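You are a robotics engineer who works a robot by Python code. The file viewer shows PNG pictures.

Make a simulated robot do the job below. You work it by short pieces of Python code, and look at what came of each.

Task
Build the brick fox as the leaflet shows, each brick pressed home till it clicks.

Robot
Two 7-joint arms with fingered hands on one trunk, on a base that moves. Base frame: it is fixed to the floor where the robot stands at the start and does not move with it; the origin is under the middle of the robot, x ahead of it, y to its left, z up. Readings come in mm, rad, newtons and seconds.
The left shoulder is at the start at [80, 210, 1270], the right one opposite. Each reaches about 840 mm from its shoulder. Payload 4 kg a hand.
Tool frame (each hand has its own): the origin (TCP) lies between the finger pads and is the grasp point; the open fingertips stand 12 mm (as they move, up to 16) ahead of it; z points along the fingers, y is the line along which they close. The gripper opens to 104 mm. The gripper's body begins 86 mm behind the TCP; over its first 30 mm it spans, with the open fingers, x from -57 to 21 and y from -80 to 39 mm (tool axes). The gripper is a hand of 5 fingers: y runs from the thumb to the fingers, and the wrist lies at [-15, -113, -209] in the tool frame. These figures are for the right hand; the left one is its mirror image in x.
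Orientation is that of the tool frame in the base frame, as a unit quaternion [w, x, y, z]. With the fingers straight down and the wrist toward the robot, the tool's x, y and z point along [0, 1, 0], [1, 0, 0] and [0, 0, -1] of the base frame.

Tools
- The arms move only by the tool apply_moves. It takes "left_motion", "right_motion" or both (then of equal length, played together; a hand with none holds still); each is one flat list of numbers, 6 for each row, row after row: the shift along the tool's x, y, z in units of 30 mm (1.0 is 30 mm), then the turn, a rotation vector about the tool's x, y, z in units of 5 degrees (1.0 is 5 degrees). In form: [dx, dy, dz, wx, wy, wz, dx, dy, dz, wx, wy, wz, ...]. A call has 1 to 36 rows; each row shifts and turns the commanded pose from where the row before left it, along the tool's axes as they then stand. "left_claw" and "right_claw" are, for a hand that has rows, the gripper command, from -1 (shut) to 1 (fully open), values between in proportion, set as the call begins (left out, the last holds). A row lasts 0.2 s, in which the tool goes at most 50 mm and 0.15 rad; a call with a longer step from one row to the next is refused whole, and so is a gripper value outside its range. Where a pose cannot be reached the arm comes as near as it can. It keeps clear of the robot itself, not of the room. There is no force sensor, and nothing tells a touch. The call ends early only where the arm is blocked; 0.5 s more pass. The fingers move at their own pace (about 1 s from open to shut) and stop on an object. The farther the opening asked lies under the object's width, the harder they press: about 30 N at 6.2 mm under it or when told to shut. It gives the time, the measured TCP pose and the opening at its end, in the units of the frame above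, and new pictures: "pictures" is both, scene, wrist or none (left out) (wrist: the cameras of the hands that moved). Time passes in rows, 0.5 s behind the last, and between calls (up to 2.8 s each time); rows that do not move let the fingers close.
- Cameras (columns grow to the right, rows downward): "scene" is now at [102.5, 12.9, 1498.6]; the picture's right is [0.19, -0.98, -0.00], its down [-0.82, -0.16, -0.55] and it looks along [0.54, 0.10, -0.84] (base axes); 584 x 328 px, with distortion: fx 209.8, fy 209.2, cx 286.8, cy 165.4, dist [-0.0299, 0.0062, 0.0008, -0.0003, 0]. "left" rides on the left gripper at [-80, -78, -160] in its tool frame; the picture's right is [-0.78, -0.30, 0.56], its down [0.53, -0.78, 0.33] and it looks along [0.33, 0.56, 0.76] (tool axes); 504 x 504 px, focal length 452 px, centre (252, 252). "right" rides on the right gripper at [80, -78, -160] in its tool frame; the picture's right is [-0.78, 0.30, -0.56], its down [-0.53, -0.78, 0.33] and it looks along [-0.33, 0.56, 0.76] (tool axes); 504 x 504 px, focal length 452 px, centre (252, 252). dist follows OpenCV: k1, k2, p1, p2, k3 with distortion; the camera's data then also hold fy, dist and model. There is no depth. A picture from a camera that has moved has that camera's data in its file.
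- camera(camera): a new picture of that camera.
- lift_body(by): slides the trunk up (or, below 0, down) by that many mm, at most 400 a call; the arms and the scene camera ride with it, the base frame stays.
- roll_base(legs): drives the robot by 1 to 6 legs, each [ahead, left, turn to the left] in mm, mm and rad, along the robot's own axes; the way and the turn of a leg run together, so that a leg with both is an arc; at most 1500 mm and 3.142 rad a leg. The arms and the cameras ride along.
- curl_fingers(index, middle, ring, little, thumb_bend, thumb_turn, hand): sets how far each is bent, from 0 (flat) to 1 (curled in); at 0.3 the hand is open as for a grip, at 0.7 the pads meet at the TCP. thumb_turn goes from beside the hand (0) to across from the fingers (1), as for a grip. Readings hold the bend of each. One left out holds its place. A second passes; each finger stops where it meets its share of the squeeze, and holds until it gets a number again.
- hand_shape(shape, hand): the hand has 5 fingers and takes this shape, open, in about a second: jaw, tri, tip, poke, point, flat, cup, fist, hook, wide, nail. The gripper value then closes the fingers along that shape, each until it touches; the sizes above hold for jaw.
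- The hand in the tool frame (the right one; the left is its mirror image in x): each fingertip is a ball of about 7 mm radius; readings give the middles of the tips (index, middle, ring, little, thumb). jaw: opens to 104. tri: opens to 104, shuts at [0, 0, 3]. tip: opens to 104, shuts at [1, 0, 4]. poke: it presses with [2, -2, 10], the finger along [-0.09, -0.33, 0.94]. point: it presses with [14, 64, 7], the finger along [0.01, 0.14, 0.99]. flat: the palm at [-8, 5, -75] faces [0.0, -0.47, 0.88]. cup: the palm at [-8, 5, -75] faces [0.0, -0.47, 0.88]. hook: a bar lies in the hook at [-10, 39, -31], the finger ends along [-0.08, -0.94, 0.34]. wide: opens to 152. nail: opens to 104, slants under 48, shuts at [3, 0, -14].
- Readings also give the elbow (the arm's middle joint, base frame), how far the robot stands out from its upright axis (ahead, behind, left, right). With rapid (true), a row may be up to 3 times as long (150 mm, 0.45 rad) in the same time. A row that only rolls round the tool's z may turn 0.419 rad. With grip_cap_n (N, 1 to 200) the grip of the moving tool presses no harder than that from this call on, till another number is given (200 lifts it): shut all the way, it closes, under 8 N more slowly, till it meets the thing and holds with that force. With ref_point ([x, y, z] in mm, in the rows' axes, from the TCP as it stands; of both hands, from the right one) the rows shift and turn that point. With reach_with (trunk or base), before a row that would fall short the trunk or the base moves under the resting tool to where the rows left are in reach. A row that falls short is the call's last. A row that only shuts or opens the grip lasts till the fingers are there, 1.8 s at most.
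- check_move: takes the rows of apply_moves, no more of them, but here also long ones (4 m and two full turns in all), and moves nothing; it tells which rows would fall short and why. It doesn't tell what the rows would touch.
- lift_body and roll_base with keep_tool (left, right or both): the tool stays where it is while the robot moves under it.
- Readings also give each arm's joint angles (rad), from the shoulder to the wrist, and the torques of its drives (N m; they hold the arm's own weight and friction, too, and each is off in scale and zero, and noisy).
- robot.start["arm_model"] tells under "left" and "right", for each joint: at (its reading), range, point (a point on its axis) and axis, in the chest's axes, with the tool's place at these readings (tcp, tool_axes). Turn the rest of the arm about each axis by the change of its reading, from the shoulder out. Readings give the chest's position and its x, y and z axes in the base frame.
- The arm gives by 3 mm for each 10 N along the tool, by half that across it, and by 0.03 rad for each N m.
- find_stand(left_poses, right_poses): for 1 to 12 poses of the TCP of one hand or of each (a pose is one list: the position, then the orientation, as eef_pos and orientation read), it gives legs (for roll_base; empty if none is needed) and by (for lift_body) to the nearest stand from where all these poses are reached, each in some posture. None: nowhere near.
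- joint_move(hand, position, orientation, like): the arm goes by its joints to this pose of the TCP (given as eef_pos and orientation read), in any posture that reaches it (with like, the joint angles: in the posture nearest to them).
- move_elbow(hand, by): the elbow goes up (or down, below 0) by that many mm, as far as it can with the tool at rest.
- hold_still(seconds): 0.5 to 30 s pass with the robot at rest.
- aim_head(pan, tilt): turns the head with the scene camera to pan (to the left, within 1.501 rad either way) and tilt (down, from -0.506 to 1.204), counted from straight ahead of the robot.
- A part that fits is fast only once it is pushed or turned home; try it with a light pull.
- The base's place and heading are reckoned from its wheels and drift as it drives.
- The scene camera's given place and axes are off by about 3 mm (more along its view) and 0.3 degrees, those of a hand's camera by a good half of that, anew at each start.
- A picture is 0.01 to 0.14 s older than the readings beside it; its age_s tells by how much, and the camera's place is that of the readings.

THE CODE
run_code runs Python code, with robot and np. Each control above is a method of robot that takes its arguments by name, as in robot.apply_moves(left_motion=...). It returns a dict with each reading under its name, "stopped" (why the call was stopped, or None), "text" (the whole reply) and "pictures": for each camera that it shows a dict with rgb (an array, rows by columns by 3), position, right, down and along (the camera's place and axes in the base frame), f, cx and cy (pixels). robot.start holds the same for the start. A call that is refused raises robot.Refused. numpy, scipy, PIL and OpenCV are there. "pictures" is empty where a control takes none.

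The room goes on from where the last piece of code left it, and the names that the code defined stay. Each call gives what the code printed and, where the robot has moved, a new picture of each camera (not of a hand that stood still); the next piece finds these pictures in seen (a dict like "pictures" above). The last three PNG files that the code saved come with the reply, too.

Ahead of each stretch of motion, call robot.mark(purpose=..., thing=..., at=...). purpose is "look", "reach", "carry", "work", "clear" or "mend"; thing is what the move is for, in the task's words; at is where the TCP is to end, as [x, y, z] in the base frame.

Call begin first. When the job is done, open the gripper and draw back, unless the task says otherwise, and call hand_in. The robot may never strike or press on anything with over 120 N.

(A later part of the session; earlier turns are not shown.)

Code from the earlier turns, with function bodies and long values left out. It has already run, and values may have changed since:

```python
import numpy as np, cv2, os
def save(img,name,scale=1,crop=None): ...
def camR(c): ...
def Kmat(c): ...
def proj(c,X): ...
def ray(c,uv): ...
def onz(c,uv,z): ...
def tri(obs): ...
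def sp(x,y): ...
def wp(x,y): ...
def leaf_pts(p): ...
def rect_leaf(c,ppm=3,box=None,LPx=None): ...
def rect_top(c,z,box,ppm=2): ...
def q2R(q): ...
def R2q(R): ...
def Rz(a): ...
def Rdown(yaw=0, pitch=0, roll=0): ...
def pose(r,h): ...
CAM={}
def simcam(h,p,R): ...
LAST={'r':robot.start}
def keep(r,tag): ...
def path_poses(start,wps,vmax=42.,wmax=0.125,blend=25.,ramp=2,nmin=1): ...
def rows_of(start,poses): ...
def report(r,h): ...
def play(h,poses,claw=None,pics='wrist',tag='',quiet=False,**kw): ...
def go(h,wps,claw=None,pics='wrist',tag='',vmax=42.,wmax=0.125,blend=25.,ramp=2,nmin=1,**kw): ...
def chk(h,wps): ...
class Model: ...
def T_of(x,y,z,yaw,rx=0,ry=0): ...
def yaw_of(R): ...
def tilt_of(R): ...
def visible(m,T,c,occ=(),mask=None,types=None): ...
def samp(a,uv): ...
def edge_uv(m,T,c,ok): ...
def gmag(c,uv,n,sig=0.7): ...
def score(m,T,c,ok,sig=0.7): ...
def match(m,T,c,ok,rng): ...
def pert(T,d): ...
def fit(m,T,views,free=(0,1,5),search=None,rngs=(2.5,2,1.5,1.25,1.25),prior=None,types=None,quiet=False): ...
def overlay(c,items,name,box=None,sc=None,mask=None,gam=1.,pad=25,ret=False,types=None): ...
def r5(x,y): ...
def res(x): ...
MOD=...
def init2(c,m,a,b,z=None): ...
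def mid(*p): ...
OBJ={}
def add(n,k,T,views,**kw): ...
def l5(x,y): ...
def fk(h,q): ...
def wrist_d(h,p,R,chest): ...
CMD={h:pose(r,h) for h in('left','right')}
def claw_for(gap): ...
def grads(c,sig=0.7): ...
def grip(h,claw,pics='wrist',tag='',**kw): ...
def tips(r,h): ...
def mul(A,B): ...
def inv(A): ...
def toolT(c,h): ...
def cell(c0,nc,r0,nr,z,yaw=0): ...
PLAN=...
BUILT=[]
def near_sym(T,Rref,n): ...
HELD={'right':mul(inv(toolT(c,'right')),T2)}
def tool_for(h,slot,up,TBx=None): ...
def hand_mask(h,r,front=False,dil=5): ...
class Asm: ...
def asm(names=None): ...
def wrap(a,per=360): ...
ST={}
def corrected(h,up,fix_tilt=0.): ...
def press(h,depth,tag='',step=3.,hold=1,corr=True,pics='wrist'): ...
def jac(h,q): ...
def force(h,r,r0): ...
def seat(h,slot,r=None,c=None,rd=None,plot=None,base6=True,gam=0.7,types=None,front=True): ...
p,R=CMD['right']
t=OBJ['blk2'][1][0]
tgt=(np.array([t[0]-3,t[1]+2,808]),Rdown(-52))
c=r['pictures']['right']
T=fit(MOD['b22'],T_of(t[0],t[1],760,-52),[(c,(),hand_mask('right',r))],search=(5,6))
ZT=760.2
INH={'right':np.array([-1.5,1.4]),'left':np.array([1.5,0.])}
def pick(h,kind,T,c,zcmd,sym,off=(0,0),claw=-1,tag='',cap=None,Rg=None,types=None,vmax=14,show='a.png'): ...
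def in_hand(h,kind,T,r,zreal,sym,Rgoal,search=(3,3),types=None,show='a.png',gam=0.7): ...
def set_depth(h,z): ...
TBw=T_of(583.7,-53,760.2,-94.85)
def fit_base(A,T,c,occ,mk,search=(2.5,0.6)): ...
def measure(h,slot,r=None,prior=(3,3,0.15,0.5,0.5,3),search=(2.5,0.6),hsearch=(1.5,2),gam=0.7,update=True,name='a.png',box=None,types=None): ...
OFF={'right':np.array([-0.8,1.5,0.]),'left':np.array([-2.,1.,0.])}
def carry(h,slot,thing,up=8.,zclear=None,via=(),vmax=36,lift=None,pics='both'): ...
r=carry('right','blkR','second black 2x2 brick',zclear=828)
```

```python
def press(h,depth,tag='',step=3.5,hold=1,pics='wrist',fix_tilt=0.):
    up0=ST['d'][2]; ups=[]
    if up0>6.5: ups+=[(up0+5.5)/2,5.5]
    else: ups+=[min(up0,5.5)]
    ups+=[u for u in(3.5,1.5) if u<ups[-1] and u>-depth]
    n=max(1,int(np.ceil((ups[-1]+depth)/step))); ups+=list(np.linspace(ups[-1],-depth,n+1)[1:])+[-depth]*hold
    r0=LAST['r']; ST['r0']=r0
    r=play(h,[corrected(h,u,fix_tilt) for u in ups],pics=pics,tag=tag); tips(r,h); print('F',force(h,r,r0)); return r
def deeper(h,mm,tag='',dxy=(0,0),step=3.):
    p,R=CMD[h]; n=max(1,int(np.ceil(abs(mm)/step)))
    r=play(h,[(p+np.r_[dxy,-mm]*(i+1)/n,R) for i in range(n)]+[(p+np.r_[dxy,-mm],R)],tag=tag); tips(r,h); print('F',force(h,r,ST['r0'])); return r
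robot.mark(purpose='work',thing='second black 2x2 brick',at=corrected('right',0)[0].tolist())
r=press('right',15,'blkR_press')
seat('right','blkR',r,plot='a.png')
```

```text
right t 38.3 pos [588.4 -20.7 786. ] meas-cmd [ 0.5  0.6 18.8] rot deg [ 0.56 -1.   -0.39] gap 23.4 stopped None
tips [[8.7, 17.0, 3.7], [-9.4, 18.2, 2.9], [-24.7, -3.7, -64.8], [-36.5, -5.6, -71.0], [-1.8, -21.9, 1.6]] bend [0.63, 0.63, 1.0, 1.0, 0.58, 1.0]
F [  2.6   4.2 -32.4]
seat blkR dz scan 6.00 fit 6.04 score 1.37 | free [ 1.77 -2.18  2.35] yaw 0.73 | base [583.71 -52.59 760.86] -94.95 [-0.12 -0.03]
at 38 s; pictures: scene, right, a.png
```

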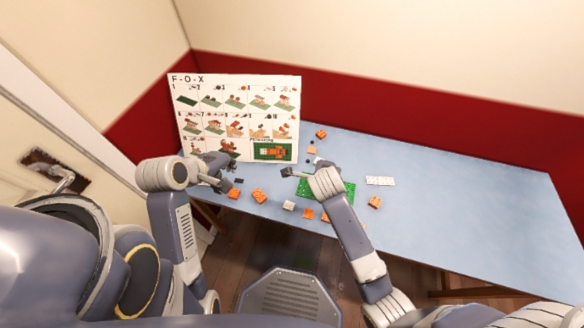

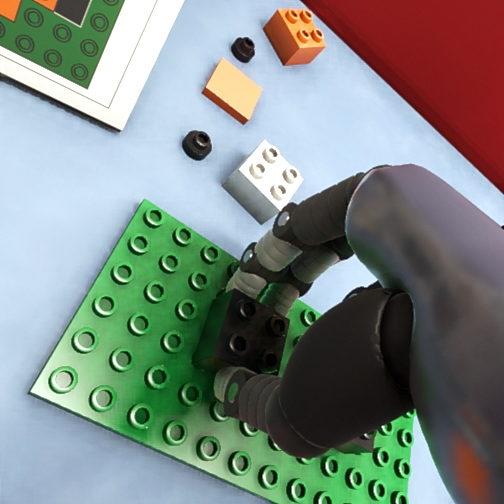

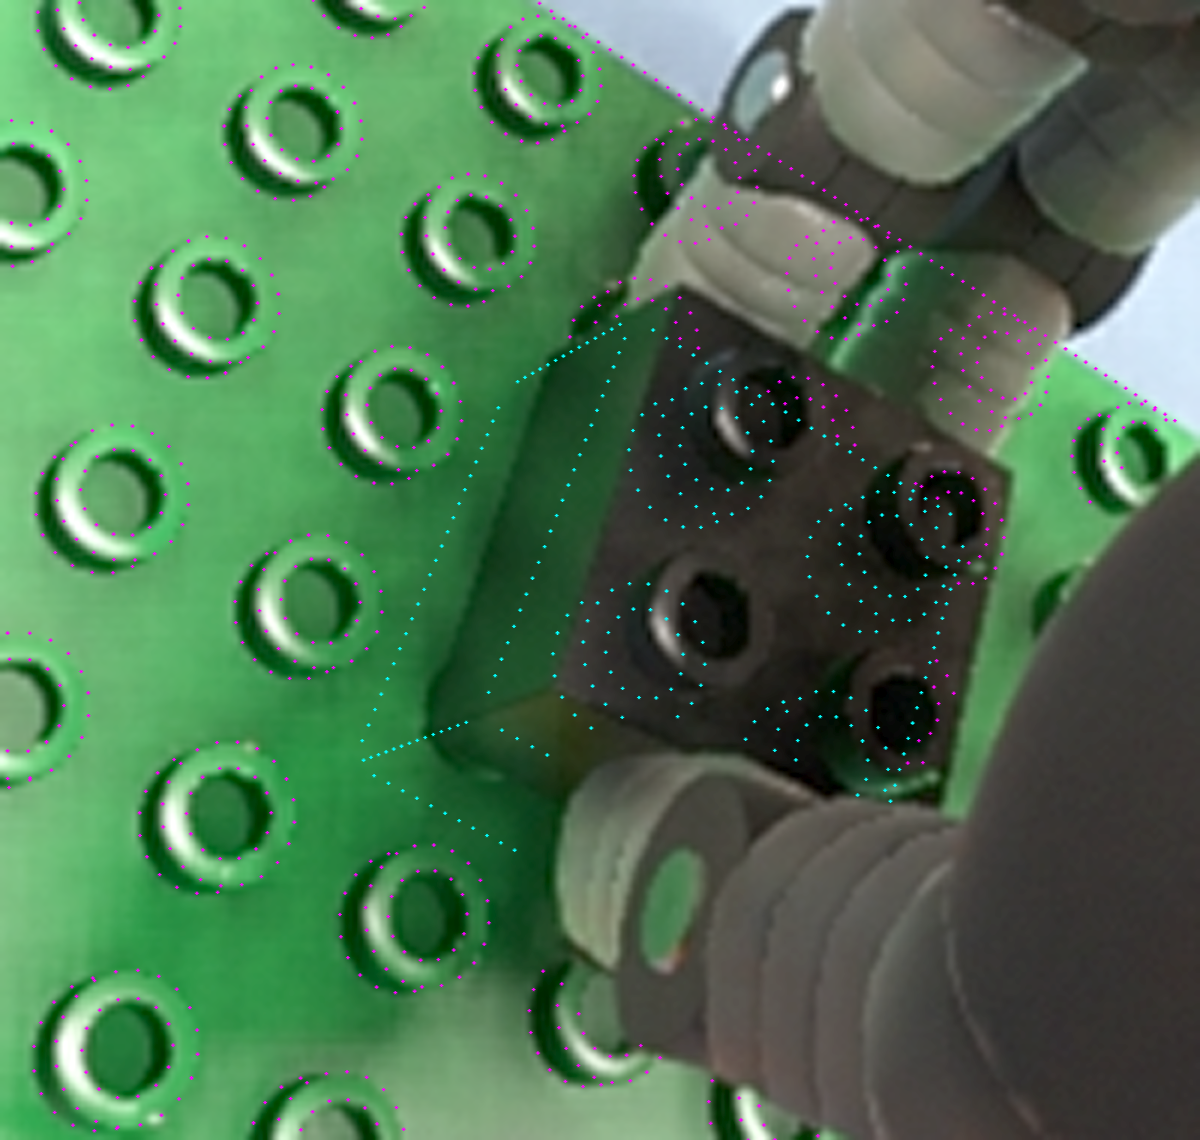

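```python
def on_studs(h,slot,r=None,dz=4.3,name='a.png',gam=0.7,search=(3,2),types=None):
    r=r or LAST['r']; c=r['pictures'][h]; m=MOD[PLAN[slot][0]]; Tt=toolT(c,h); Th0=mul(Tt,HELD[h]); mf=hand_mask(h,r,True); mk=hand_mask(h,r)
    A=asm([n for n in BUILT if n!=slot]); Tb,s=fit_base(A,ST.get('TB'+h,TBw),c,[(m,Th0)],mk); G=mul(Tb,PLAN[slot][1])
    T=fit(m,(np.r_[Th0[0][:2],G[0][2]+dz],G[1]),[(c,(),mf)],search=search,quiet=True,types=types)
    T=fit(m,T,[(c,(),mf)],free=range(6),prior=(3,3,.1,3,3,3),quiet=True,types=types)
    d=T[0]-G[0]; dy=wrap(yaw_of(T[1])-yaw_of(G[1]))
    print('if %.1f high: off'%dz,np.round(d,2),'yaw %.2f'%dy,'tilt',tilt_of(T[1]),'in hand',np.round(mul(inv(Tt),T)[0],2),'was',np.round(HELD[h][0],2),'tool-base',np.round(Tt[0]-Tb[0],2))
    uv=proj(c,T[0]); box=(int(max(0,uv[0]-110)),int(max(0,uv[1]-115)),int(min(504,uv[0]+110)),int(min(504,uv[1]+85)))
    overlay(c,[(A,Tb),(m,T)],name,box=box,sc=5,gam=gam,mask=mf)
    return T,G,Tt
print('hover: tool-base',np.round(ST['Tt'][0]-ST['Tb'][0],2))
T,G,Tt=on_studs('right','blkR',r)
```

```text
hover: tool-base [ 1.62 33.7  34.38]
if 4.3 high: off [ 2.56 -1.63  4.3 ] yaw 2.90 tilt [0.09 0.76] in hand [-3.29 -1.14 14.58] was [-1.58  0.27 17.81] tool-base [ 6.47 33.25 25.34]
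at 38 s; pictures: a.png
```

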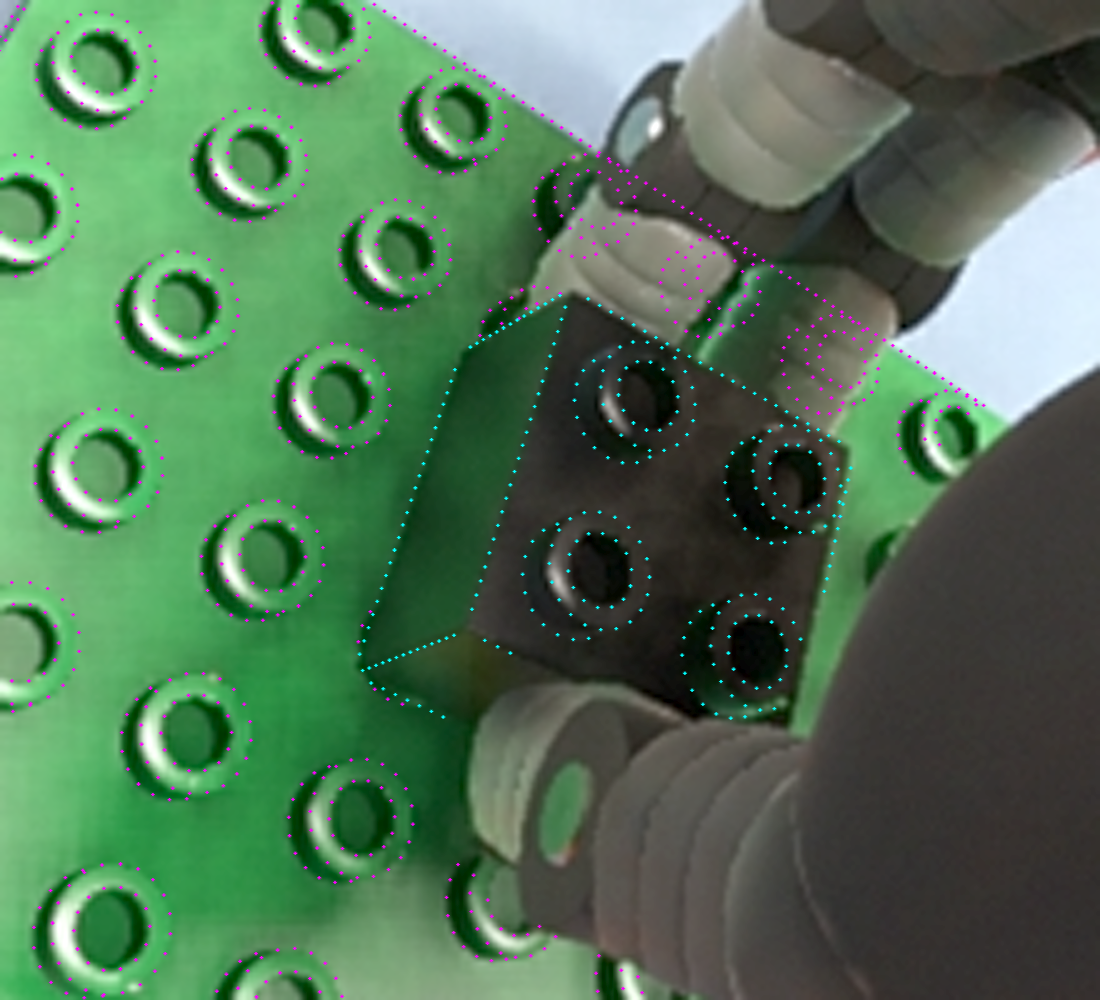

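```python
HELD['right']=mul(inv(Tt),T); set_depth('right',15.5)
p,R=CMD['right']
robot.mark(purpose='mend',thing='second black 2x2 brick',at=[p[0]-1,p[1]+1,788])
Rn=Rz(-1.5)@R
r=play('right',[(np.array([p[0],p[1],777]),R),(np.array([p[0],p[1],785]),R),(np.array([p[0]-.5,p[1]+.7,788.5]),Rn),(np.array([p[0]-.5,p[1]+1.2,788.5]),Rn)],tag='blkR_up'); tips(r,'right')
measure('right','blkR',r,prior=(3,3,0.15,1.5,1.5,3),hsearch=(2.5,3)); print('tool-base',np.round(ST['Tt'][0]-ST['Tb'][0],2),HELD['right'][0])
```

```text
in hand [-3.76 -0.69 15.5 ]
right t 40.2 pos [586.6 -20.7 789.6] meas-cmd [-0.8 -0.6  1.1] rot deg [ 0.13  0.15 -0.1 ] gap 22.6 stopped None
tips [[9.5, 18.2, 3.5], [-9.4, 18.2, 2.9], [-24.7, -3.7, -64.8], [-36.5, -5.6, -71.0], [-0.9, -21.4, 2.0]] bend [0.62, 0.62, 1.0, 1.0, 0.58, 1.0]
held fit [587.17 -21.91 773.31] yaw -94.38 tilt [1.13 2.55] n 455 med 0.12
base [584.47 -53.41 759.89] yaw -94.90 score 5.40
in hand moved [-0.66  1.85 -0.01] | held-goal (base axes) [-0.03 -0.39  7.03] yaw 0.52 tilt [1.13 2.55]
tool-base [ 4.55 33.21 28.96] [-1.99040672 -1.56195702 15.52764023]
at 40 s; pictures: scene, right, a.png
```

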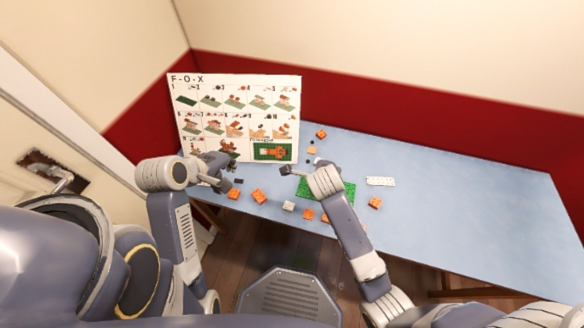

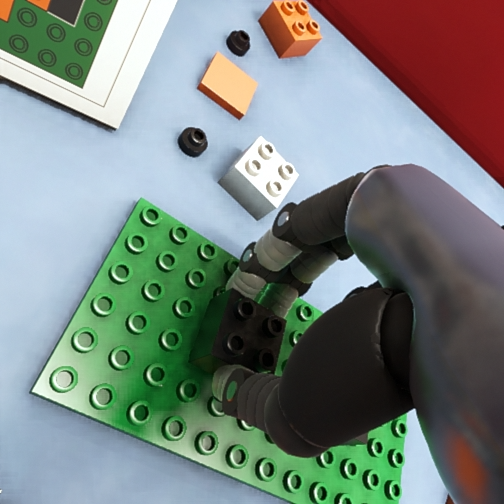

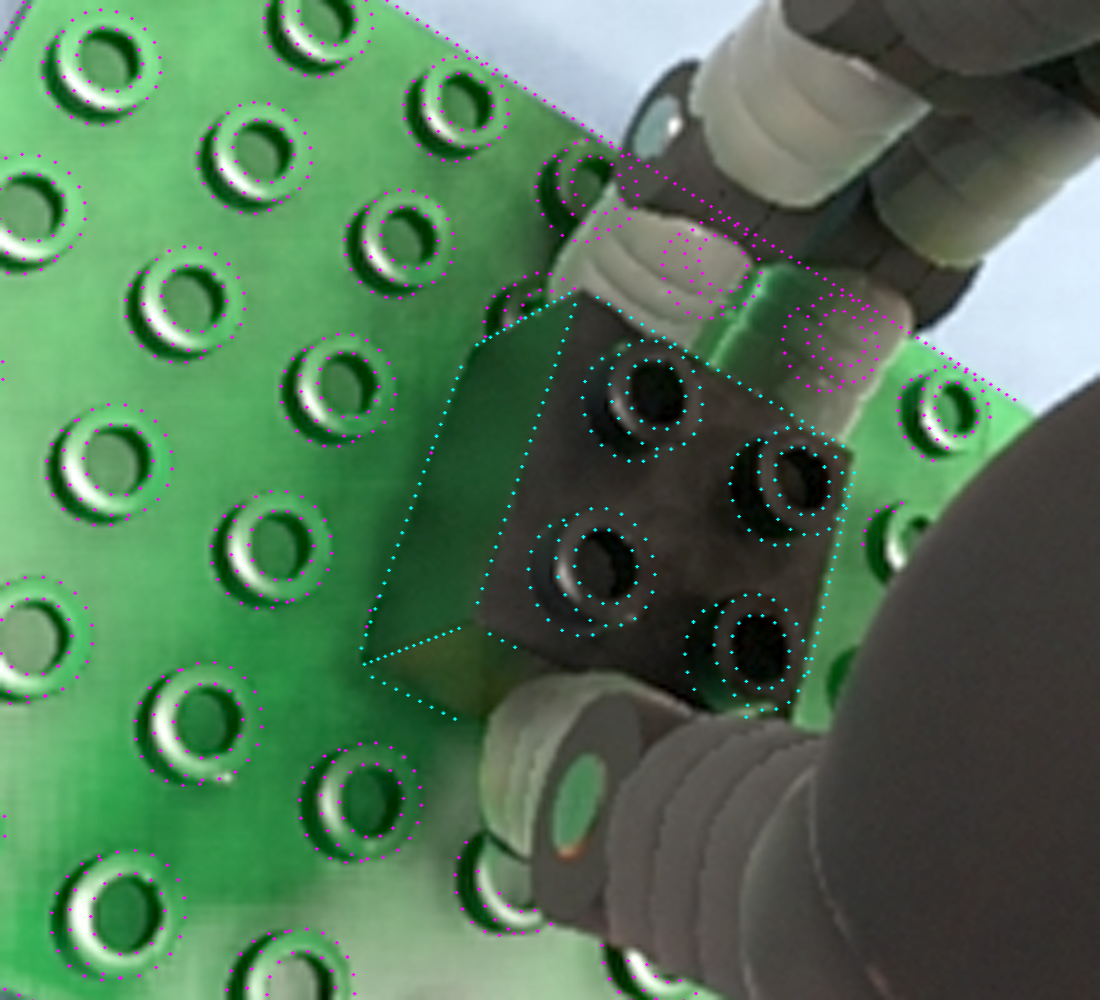

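```python
robot.mark(purpose='work',thing='second black 2x2 brick',at=corrected('right',0)[0].tolist())
ST['r0']=r
r=play('right',[corrected('right',u,0.4) for u in(5.5,3.5,1.5,0.5)],tag='blkR_touch'); print('F',force('right',r,ST['r0']))
measure('right','blkR',r,prior=(3,3,0.15,1.5,1.5,3),update=False); print('tool-base',np.round(ST['Tt'][0]-ST['Tb'][0],2))
seat('right','blkR',r)
```

```text
right t 41.2 pos [585.1 -17.9 785.5] meas-cmd [-2.   1.7  3.5] rot deg [ 0.5  -0.29 -0.06] gap 22.2 stopped None
F [ 2.4  0.4 -9.7]
held fit [584.56 -21.05 770.42] yaw -95.72 tilt [0.01 1.25] n 447 med 0.08
base [582.19 -53.1  760.52] yaw -95.18 score 5.38
in hand moved [ 0.18 -0.85 -0.01] | held-goal (base axes) [-0.52  0.19  3.5 ] yaw -0.55 tilt [0.01 1.25]
tool-base [ 3.69 34.66 25.48]
seat blkR dz scan 3.25 fit 3.18 score 2.55 | free [ 0.73 -0.77  1.67] yaw -0.17 | base [582.2  -53.13 760.49] -95.20 [-0.08 -0.01]
at 41 s; pictures: scene, right, a.png
```

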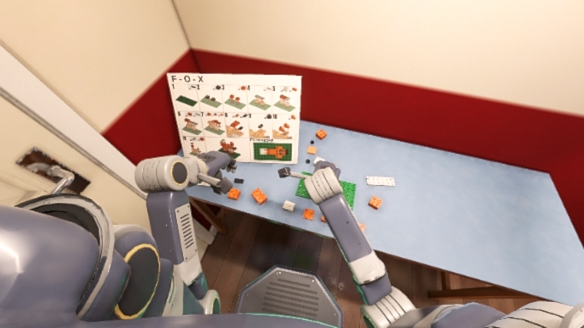

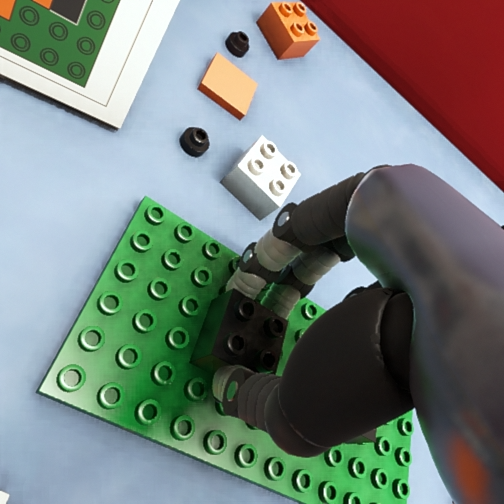

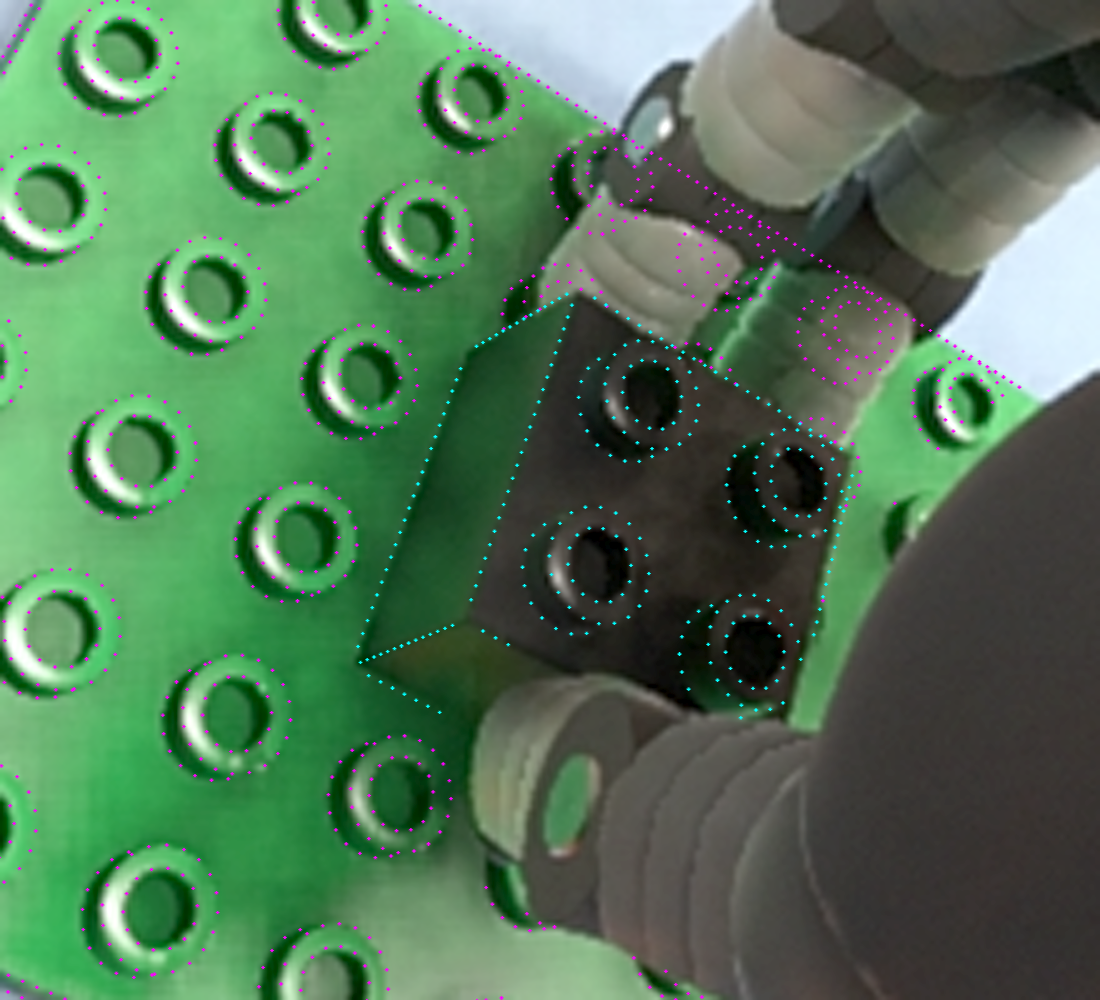

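```python
r=deeper('right',13,'blkR_press2',step=3.3)
seat('right','blkR',r,plot='a.png')
```

```text
right t 42.3 pos [586.5 -18.8 782.9] meas-cmd [-0.6  0.8 13.9] rot deg [ 0.3  -0.93 -0.06] gap 22.7 stopped None
tips [[8.6, 16.6, 2.9], [-10.1, 18.3, 2.8], [-24.7, -3.7, -64.8], [-36.5, -5.6, -71.0], [-2.3, -21.7, 1.9]] bend [0.63, 0.63, 1.0, 1.0, 0.58, 1.0]
F [  5.6   2.2 -23.8]
seat blkR dz scan -0.25 fit -0.05 score 2.21 | free [ 0.61 -0.79 -1.44] yaw -0.07 | base [584.97 -52.87 761.27] -95.11 [-0.03 -0.06]
at 42 s; pictures: scene, right, a.png
```

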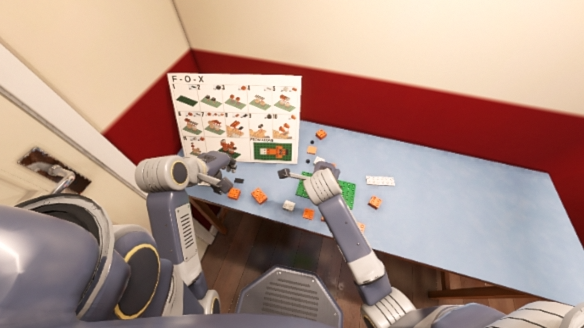

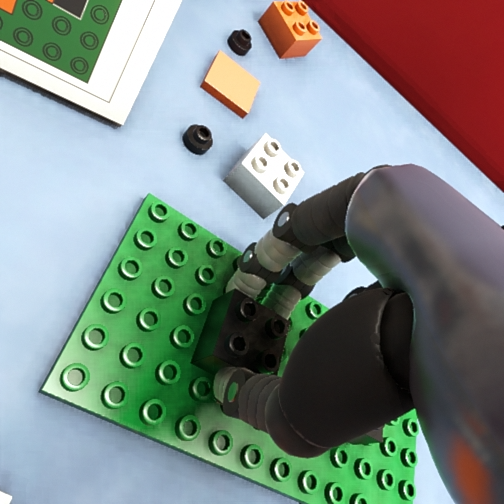

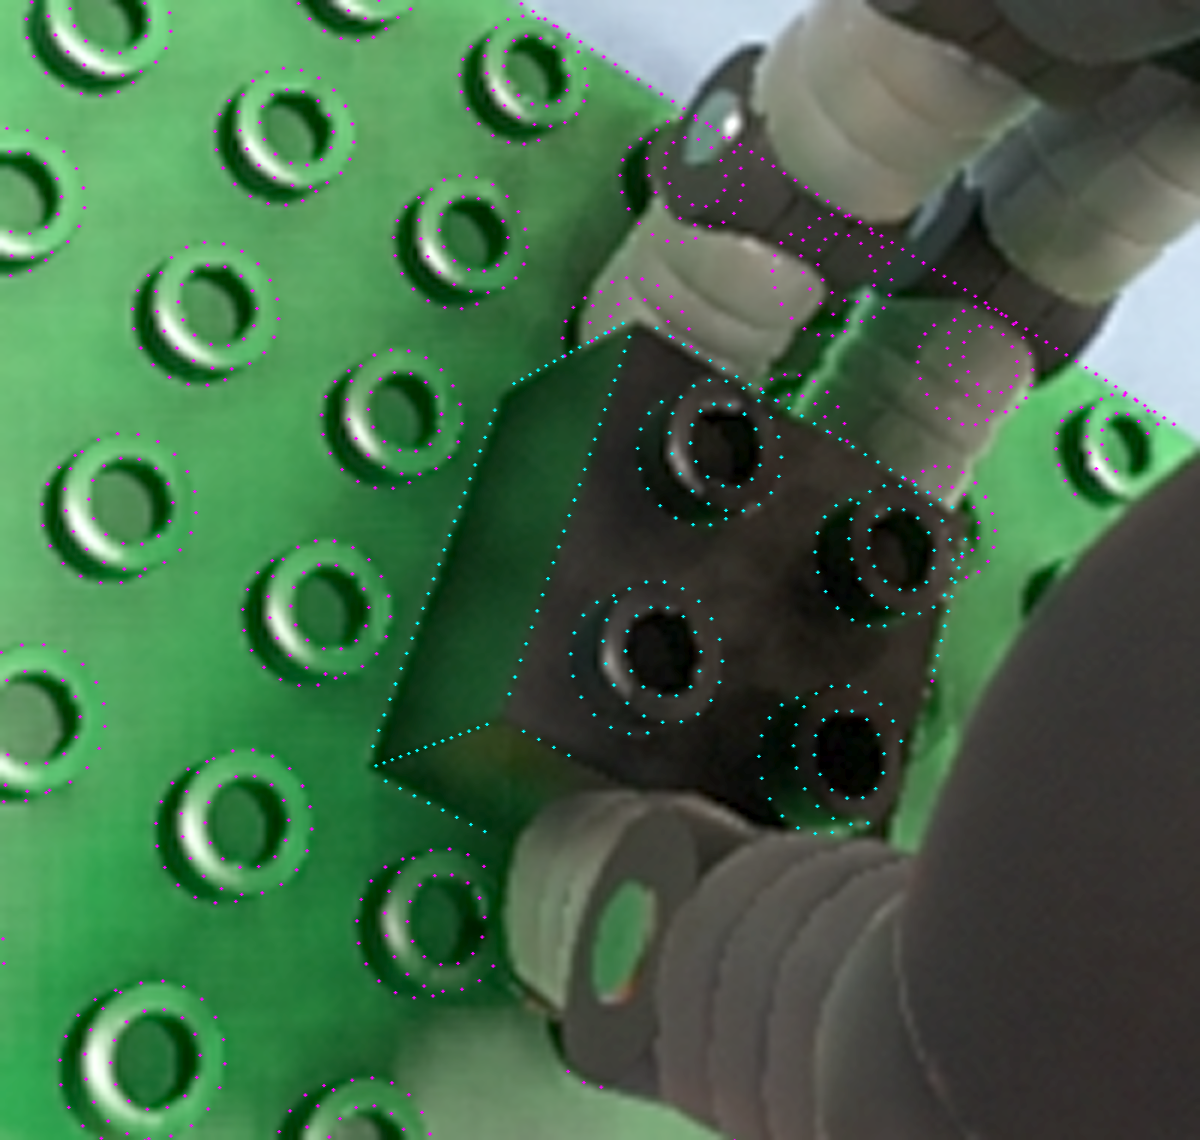

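```python
def unload(h,z,dxy=(0,0)):
    p,R=CMD[h]; n=max(1,int(np.ceil((z-p[2])/7)))
    return play(h,[(p+np.r_[dxy,z-p[2]]*(i+1)/n,R) for i in range(n)],pics=None,quiet=True)
def release(h,slot,thing,z,gap=50,plot='a.png',**kw):
    p,R=CMD[h]
    robot.mark(purpose='clear',thing=thing,at=[p[0],p[1],z+35])
    unload(h,z); r=grip(h,claw_for(gap),tag=slot+'_open')
    if slot not in BUILT: BUILT.append(slot)
    seat(h,slot,r,plot=plot,**kw); return r
def reach(h,name,yaw,thing,zh=806.,zclear=830.,via=(),claw=None,search=(5,5),Rg=None,off=(0,0),show='b.png',types=None,gam=0.7,wmax=0.125):
    m,T=OBJ[name]; p,R=CMD[h]; Rt=Rdown(yaw) if Rg is None else Rg
    t=T[0]-Rt@np.r_[INH[h]+off,0]; tg=(np.r_[t[:2],zh],Rt)
    robot.mark(purpose='reach',thing=thing,at=[t[0],t[1],775])
    wps=[(np.r_[p[:2],max(zclear,p[2])],R)] if p[2]<zclear-1 else []
    wps+=list(via)+[(np.r_[t[:2],max(zclear,zh)],Rt),tg]
    r=go(h,wps,claw=claw,pics='both',tag=name+'_hover',blend=15,wmax=wmax); c=r['pictures'][h]
    T=fit(m,(np.r_[T[0][:2],ZT],T[1]),[(c,(),hand_mask(h,r))],search=search,types=types); OBJ[name][1]=T
    overlay(c,[(m,T)],show,pad=45,gam=gam); return r,c,T
r=release('right','blkR','second black 2x2 brick',781.5)
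OBJ['or_a'][1]=T_of(563.5,-212.5,ZT,-25.5)
r,c,T=reach('right','or_a',-25.5,'orange 2x2 brick (front leg)',zclear=826)
```

```text
right t 44.5 pos [585.9 -18.7 782.2] meas-cmd [-1.2  0.9  0.7] rot deg [-0.05 -0.01 -0.06] gap 51.5 stopped None
seat blkR dz scan 0.00 fit 0.12 score 2.51 | free [ 0.56 -0.79 -1.39] yaw 0.07 | base [583.67 -51.5  761.22] -94.94 [-0.03 -0.04]
right t 46.8 pos [ 560.5 -212.4  805.9] meas-cmd [-2.4 -1.9 -0.1] rot deg [ 0.    0.   -0.08] gap 51.1 stopped None
fit [ 562.11 -214.29  760.2 ] yaw -25.60 tilt [-0.  0.] n 345 med 0.15
at 47 s; pictures: scene, right, a.png, b.png
```

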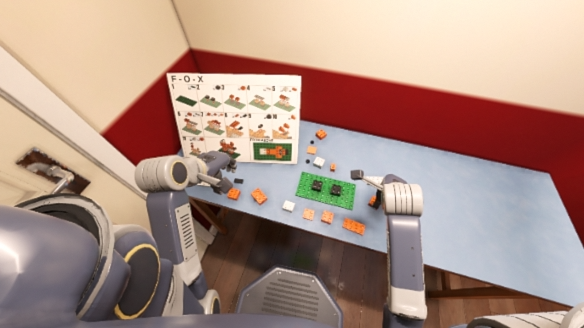

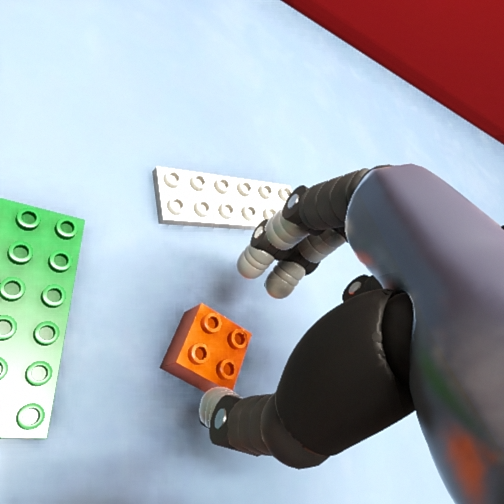

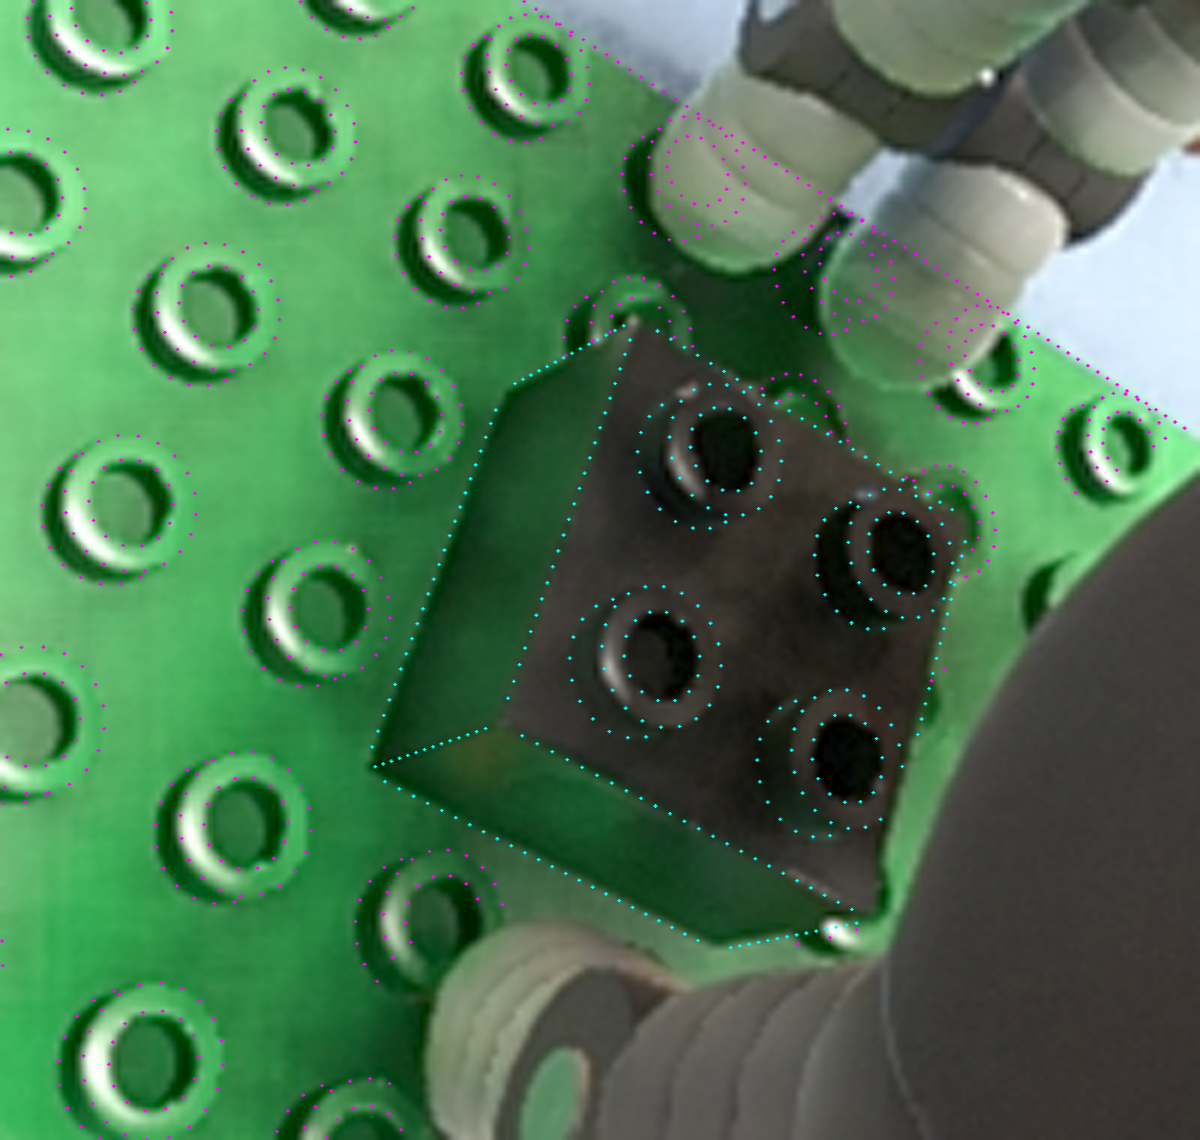

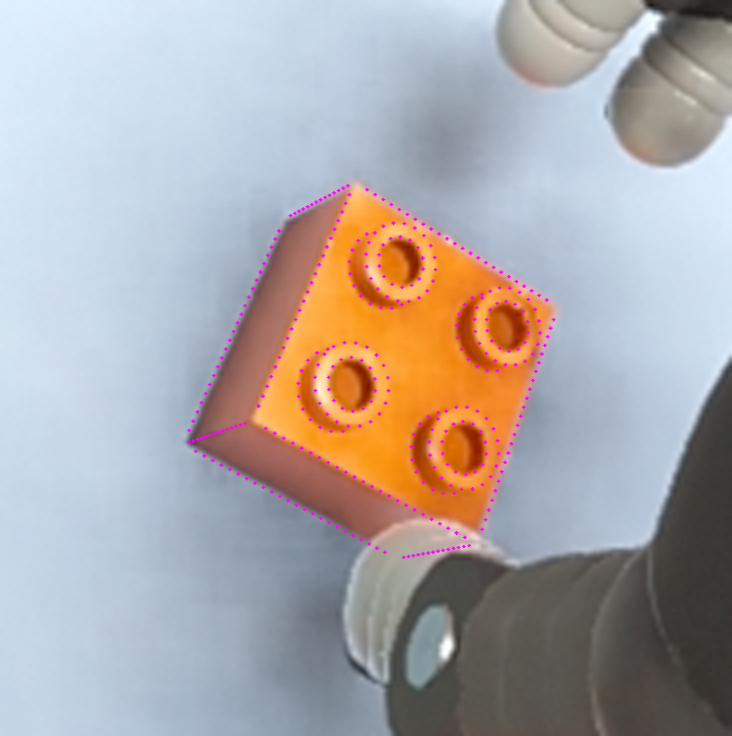

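```python
r=pick('right','b22',T,c,775.5,4,tag='or_a')
T2=in_hand('right','b22',T,r,775.8,4,Rz(-95-20),show='b.png')
tp=np.array(r['right_fingertips']); print('finger mid y',((tp[0,1]+tp[1,1])/2+tp[4,1])/2)
TBw=T_of(583.7,-52.8,760.3,-95.0)
OFF['right']=np.array([-1.2,1.5,0.8])
r=carry('right','legF','orange 2x2 brick (front leg)',up=6.5,zclear=828)
measure('right','legF',r)
```

```text
to [ 561.6 -211.1  775.5] turn -0.00
right t 48.0 pos [ 559.  -210.8  775.4] meas-cmd [-2.6  0.3 -0.1] rot deg [ 0.1   0.06 -0.08] gap 51.1 stopped None
right t 49.9 pos [ 559.1 -210.9  775.7] meas-cmd [-2.5  0.2  0.2] rot deg [ 0.1   0.06 -0.08] gap 23.1 stopped None
tips [[9.1, 19.3, 3.9], [-7.8, 19.9, 3.6], [-24.7, -6.1, -60.5], [-35.7, -7.8, -65.2], [-0.4, -20.4, 3.2]] bend [0.61, 0.61, 0.98, 0.99, 0.58, 1.0]
fit [ 561.05 -214.06  760.75] yaw -24.40 tilt [-0.  0.] n 308 med 0.21
fit [ 561.09 -214.18  760.58] yaw -24.37 tilt [-0.  0.] n 308 med 0.19
in hand [-2.53  0.89 15.6 ] camera-data z 776.35
finger mid y -0.3999999999999986
right t 52.0 pos [580.5 -83.4 805.8] meas-cmd [-1.   0.2 -1.4] rot deg [-0.04 -0.25 -0.12] gap 22.0 stopped None
tips [[8.8, 17.6, 3.0], [-7.8, 19.9, 3.6], [-25.0, -3.5, -66.4], [-36.9, -6.3, -71.4], [1.5, -21.6, 2.7]] bend [0.61, 0.61, 1.0, 1.0, 0.58, 1.0]
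held fit [581.59 -85.01 789.72] yaw -95.40 tilt [-0.52 -0.01] n 459 med 0.10
base [583.7  -52.13 759.54] yaw -94.98 score 5.01
in hand moved [-0.18  0.36 -0.01] | held-goal (base axes) [ 0.67 -1.    4.58] yaw -0.42 tilt [-0.52 -0.01]
at 52 s; pictures: scene, right, b.png, a.png
```

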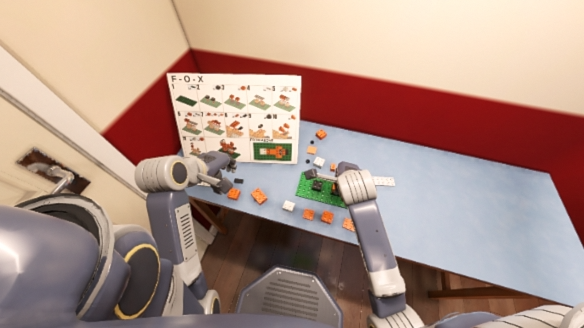

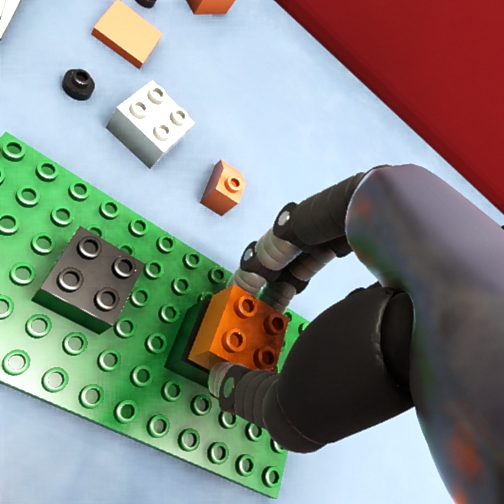

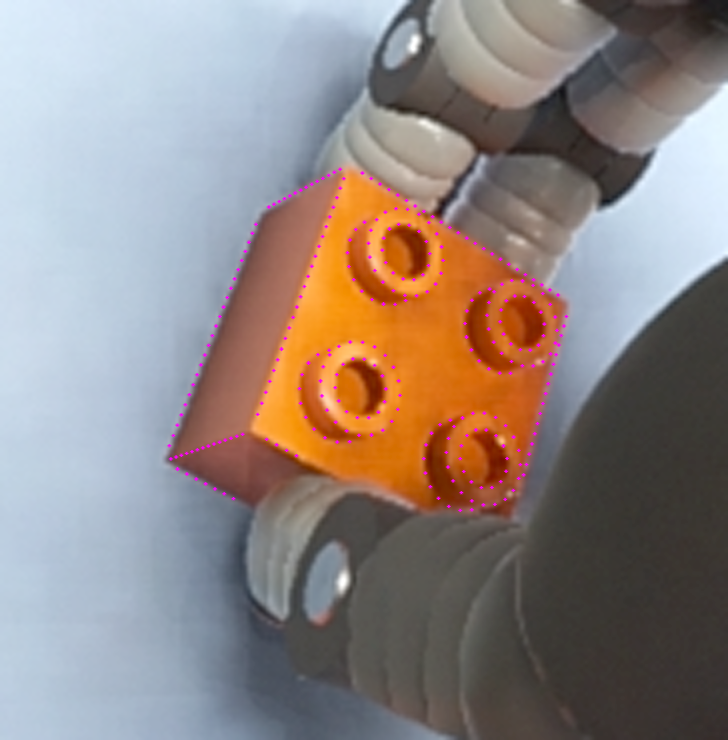

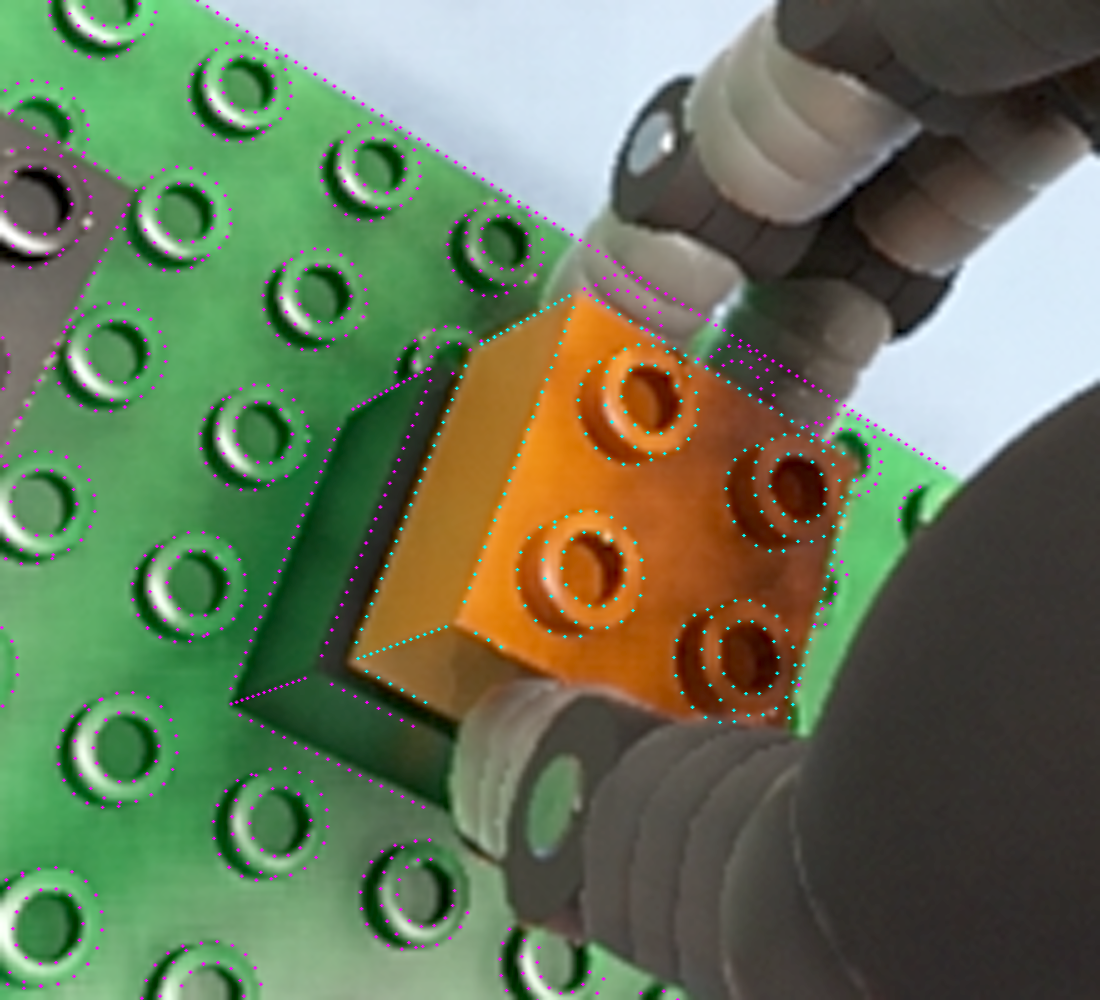

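```python
def touch(h,slot,thing,ups=None,fix_tilt=0.,bias=(0,0),name='a.png',types=None,prior=(3,3,0.15,1.,1.,3)):
    robot.mark(purpose='work',thing=thing,at=corrected(h,0)[0].tolist())
    ST['r0']=LAST['r']; u0=ST['d'][2]
    ups=ups or ([max(5.3,(u0+5.3)/2)]+([5.3] if u0>7 else [])+[3.6,1.8,0.3])
    r=play(h,[(corrected(h,u,fix_tilt)[0]+np.r_[bias,0],corrected(h,u,fix_tilt)[1]) for u in ups],tag=slot+'_touch'); print('F',force(h,r,ST['r0']))
    measure(h,slot,r,prior=prior,update=False,name=name,types=types); seat(h,slot,r,types=types); return r
r=touch('right','legF','orange 2x2 brick (front leg)',bias=(0,-0.15))
```

```text
right t 53.1 pos [579.2 -81.3 803.3] meas-cmd [-1.6  1.4  0.4] rot deg [-0.04 -0.25 -0.13] gap 22.0 stopped None
F [-1.9 -0.9 -2.6]
held fit [581.12 -83.88 790.19] yaw -95.16 tilt [-1.21  0.01] n 460 med 0.10
base [583.35 -52.11 761.38] yaw -95.22 score 5.08
in hand moved [-0.03 -0.21 -0.  ] | held-goal (base axes) [0.68 0.1  3.21] yaw 0.06 tilt [-1.21  0.01]
seat legF dz scan 2.75 fit 2.48 score 2.93 | free [-0.16  0.68  3.45] yaw -0.02 | base [583.35 -52.12 761.37] -95.23 [-0.06 -0.01]
at 53 s; pictures: scene, a.png
```

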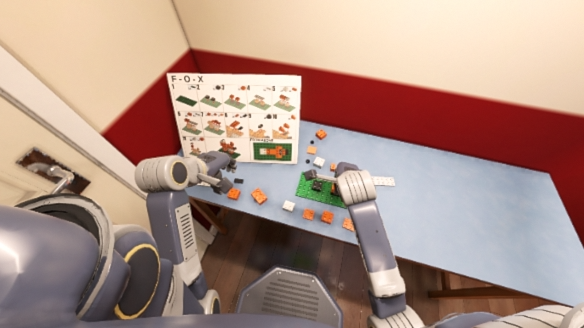

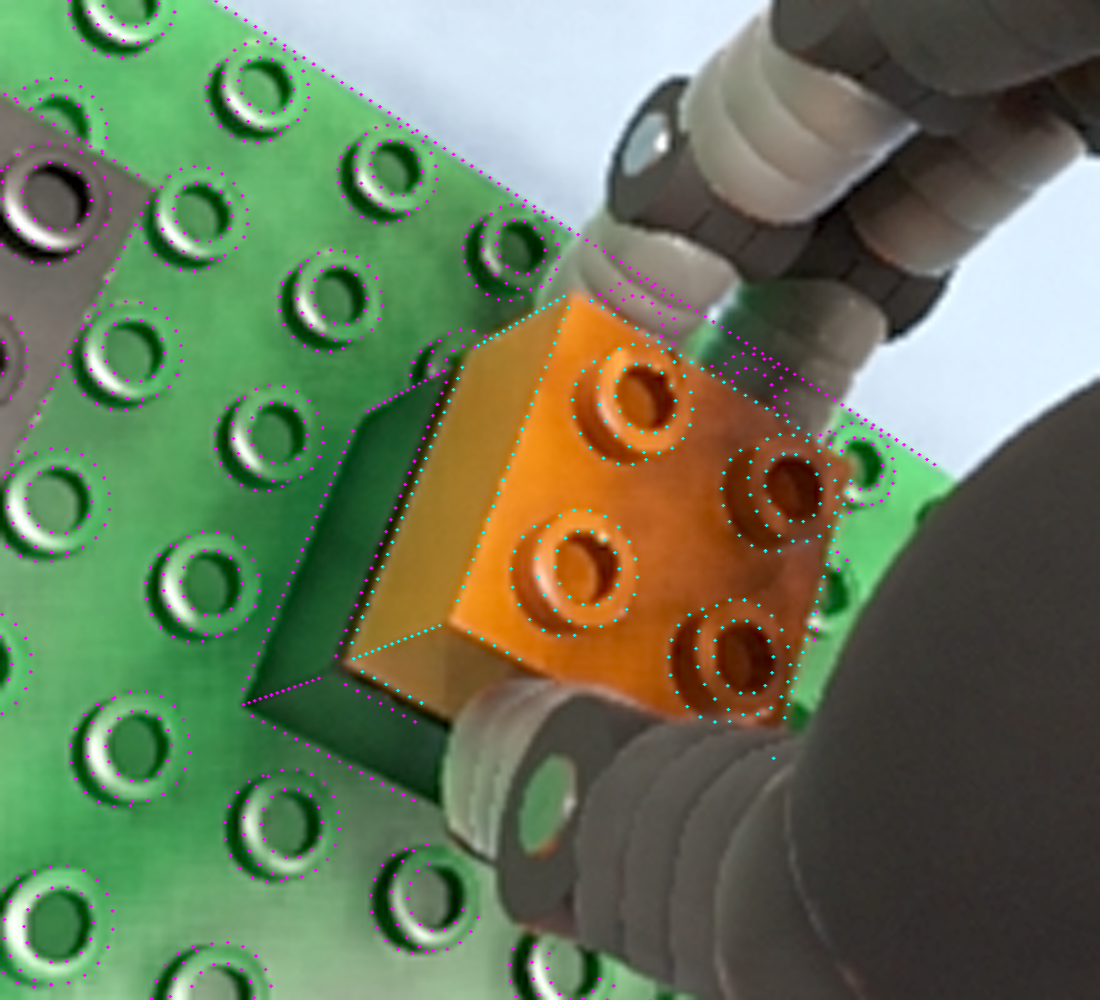

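```python
r=deeper('right',18,'legF_press',dxy=(-0.7,0),step=3.6)
seat('right','legF',r,plot='a.png')
```

```text
right t 54.4 pos [580.3 -81.  799.1] meas-cmd [ 0.2  1.7 14.2] rot deg [ 0.33 -1.    0.03] gap 23.5 stopped None
tips [[8.4, 16.7, 3.2], [-8.6, 17.1, 2.1], [-25.0, -3.5, -66.4], [-36.9, -6.3, -71.4], [-0.4, -23.3, 2.9]] bend [0.63, 0.63, 1.0, 1.0, 0.58, 1.0]
F [  4.    1.1 -23.1]
seat legF dz scan 0.00 fit 0.09 score 4.12 | free [ 0.28 -0.29 -0.48] yaw 0.05 | base [583.64 -51.94 761.39] -95.14 [-0.04  0.03]
at 54 s; pictures: scene, right, a.png
```

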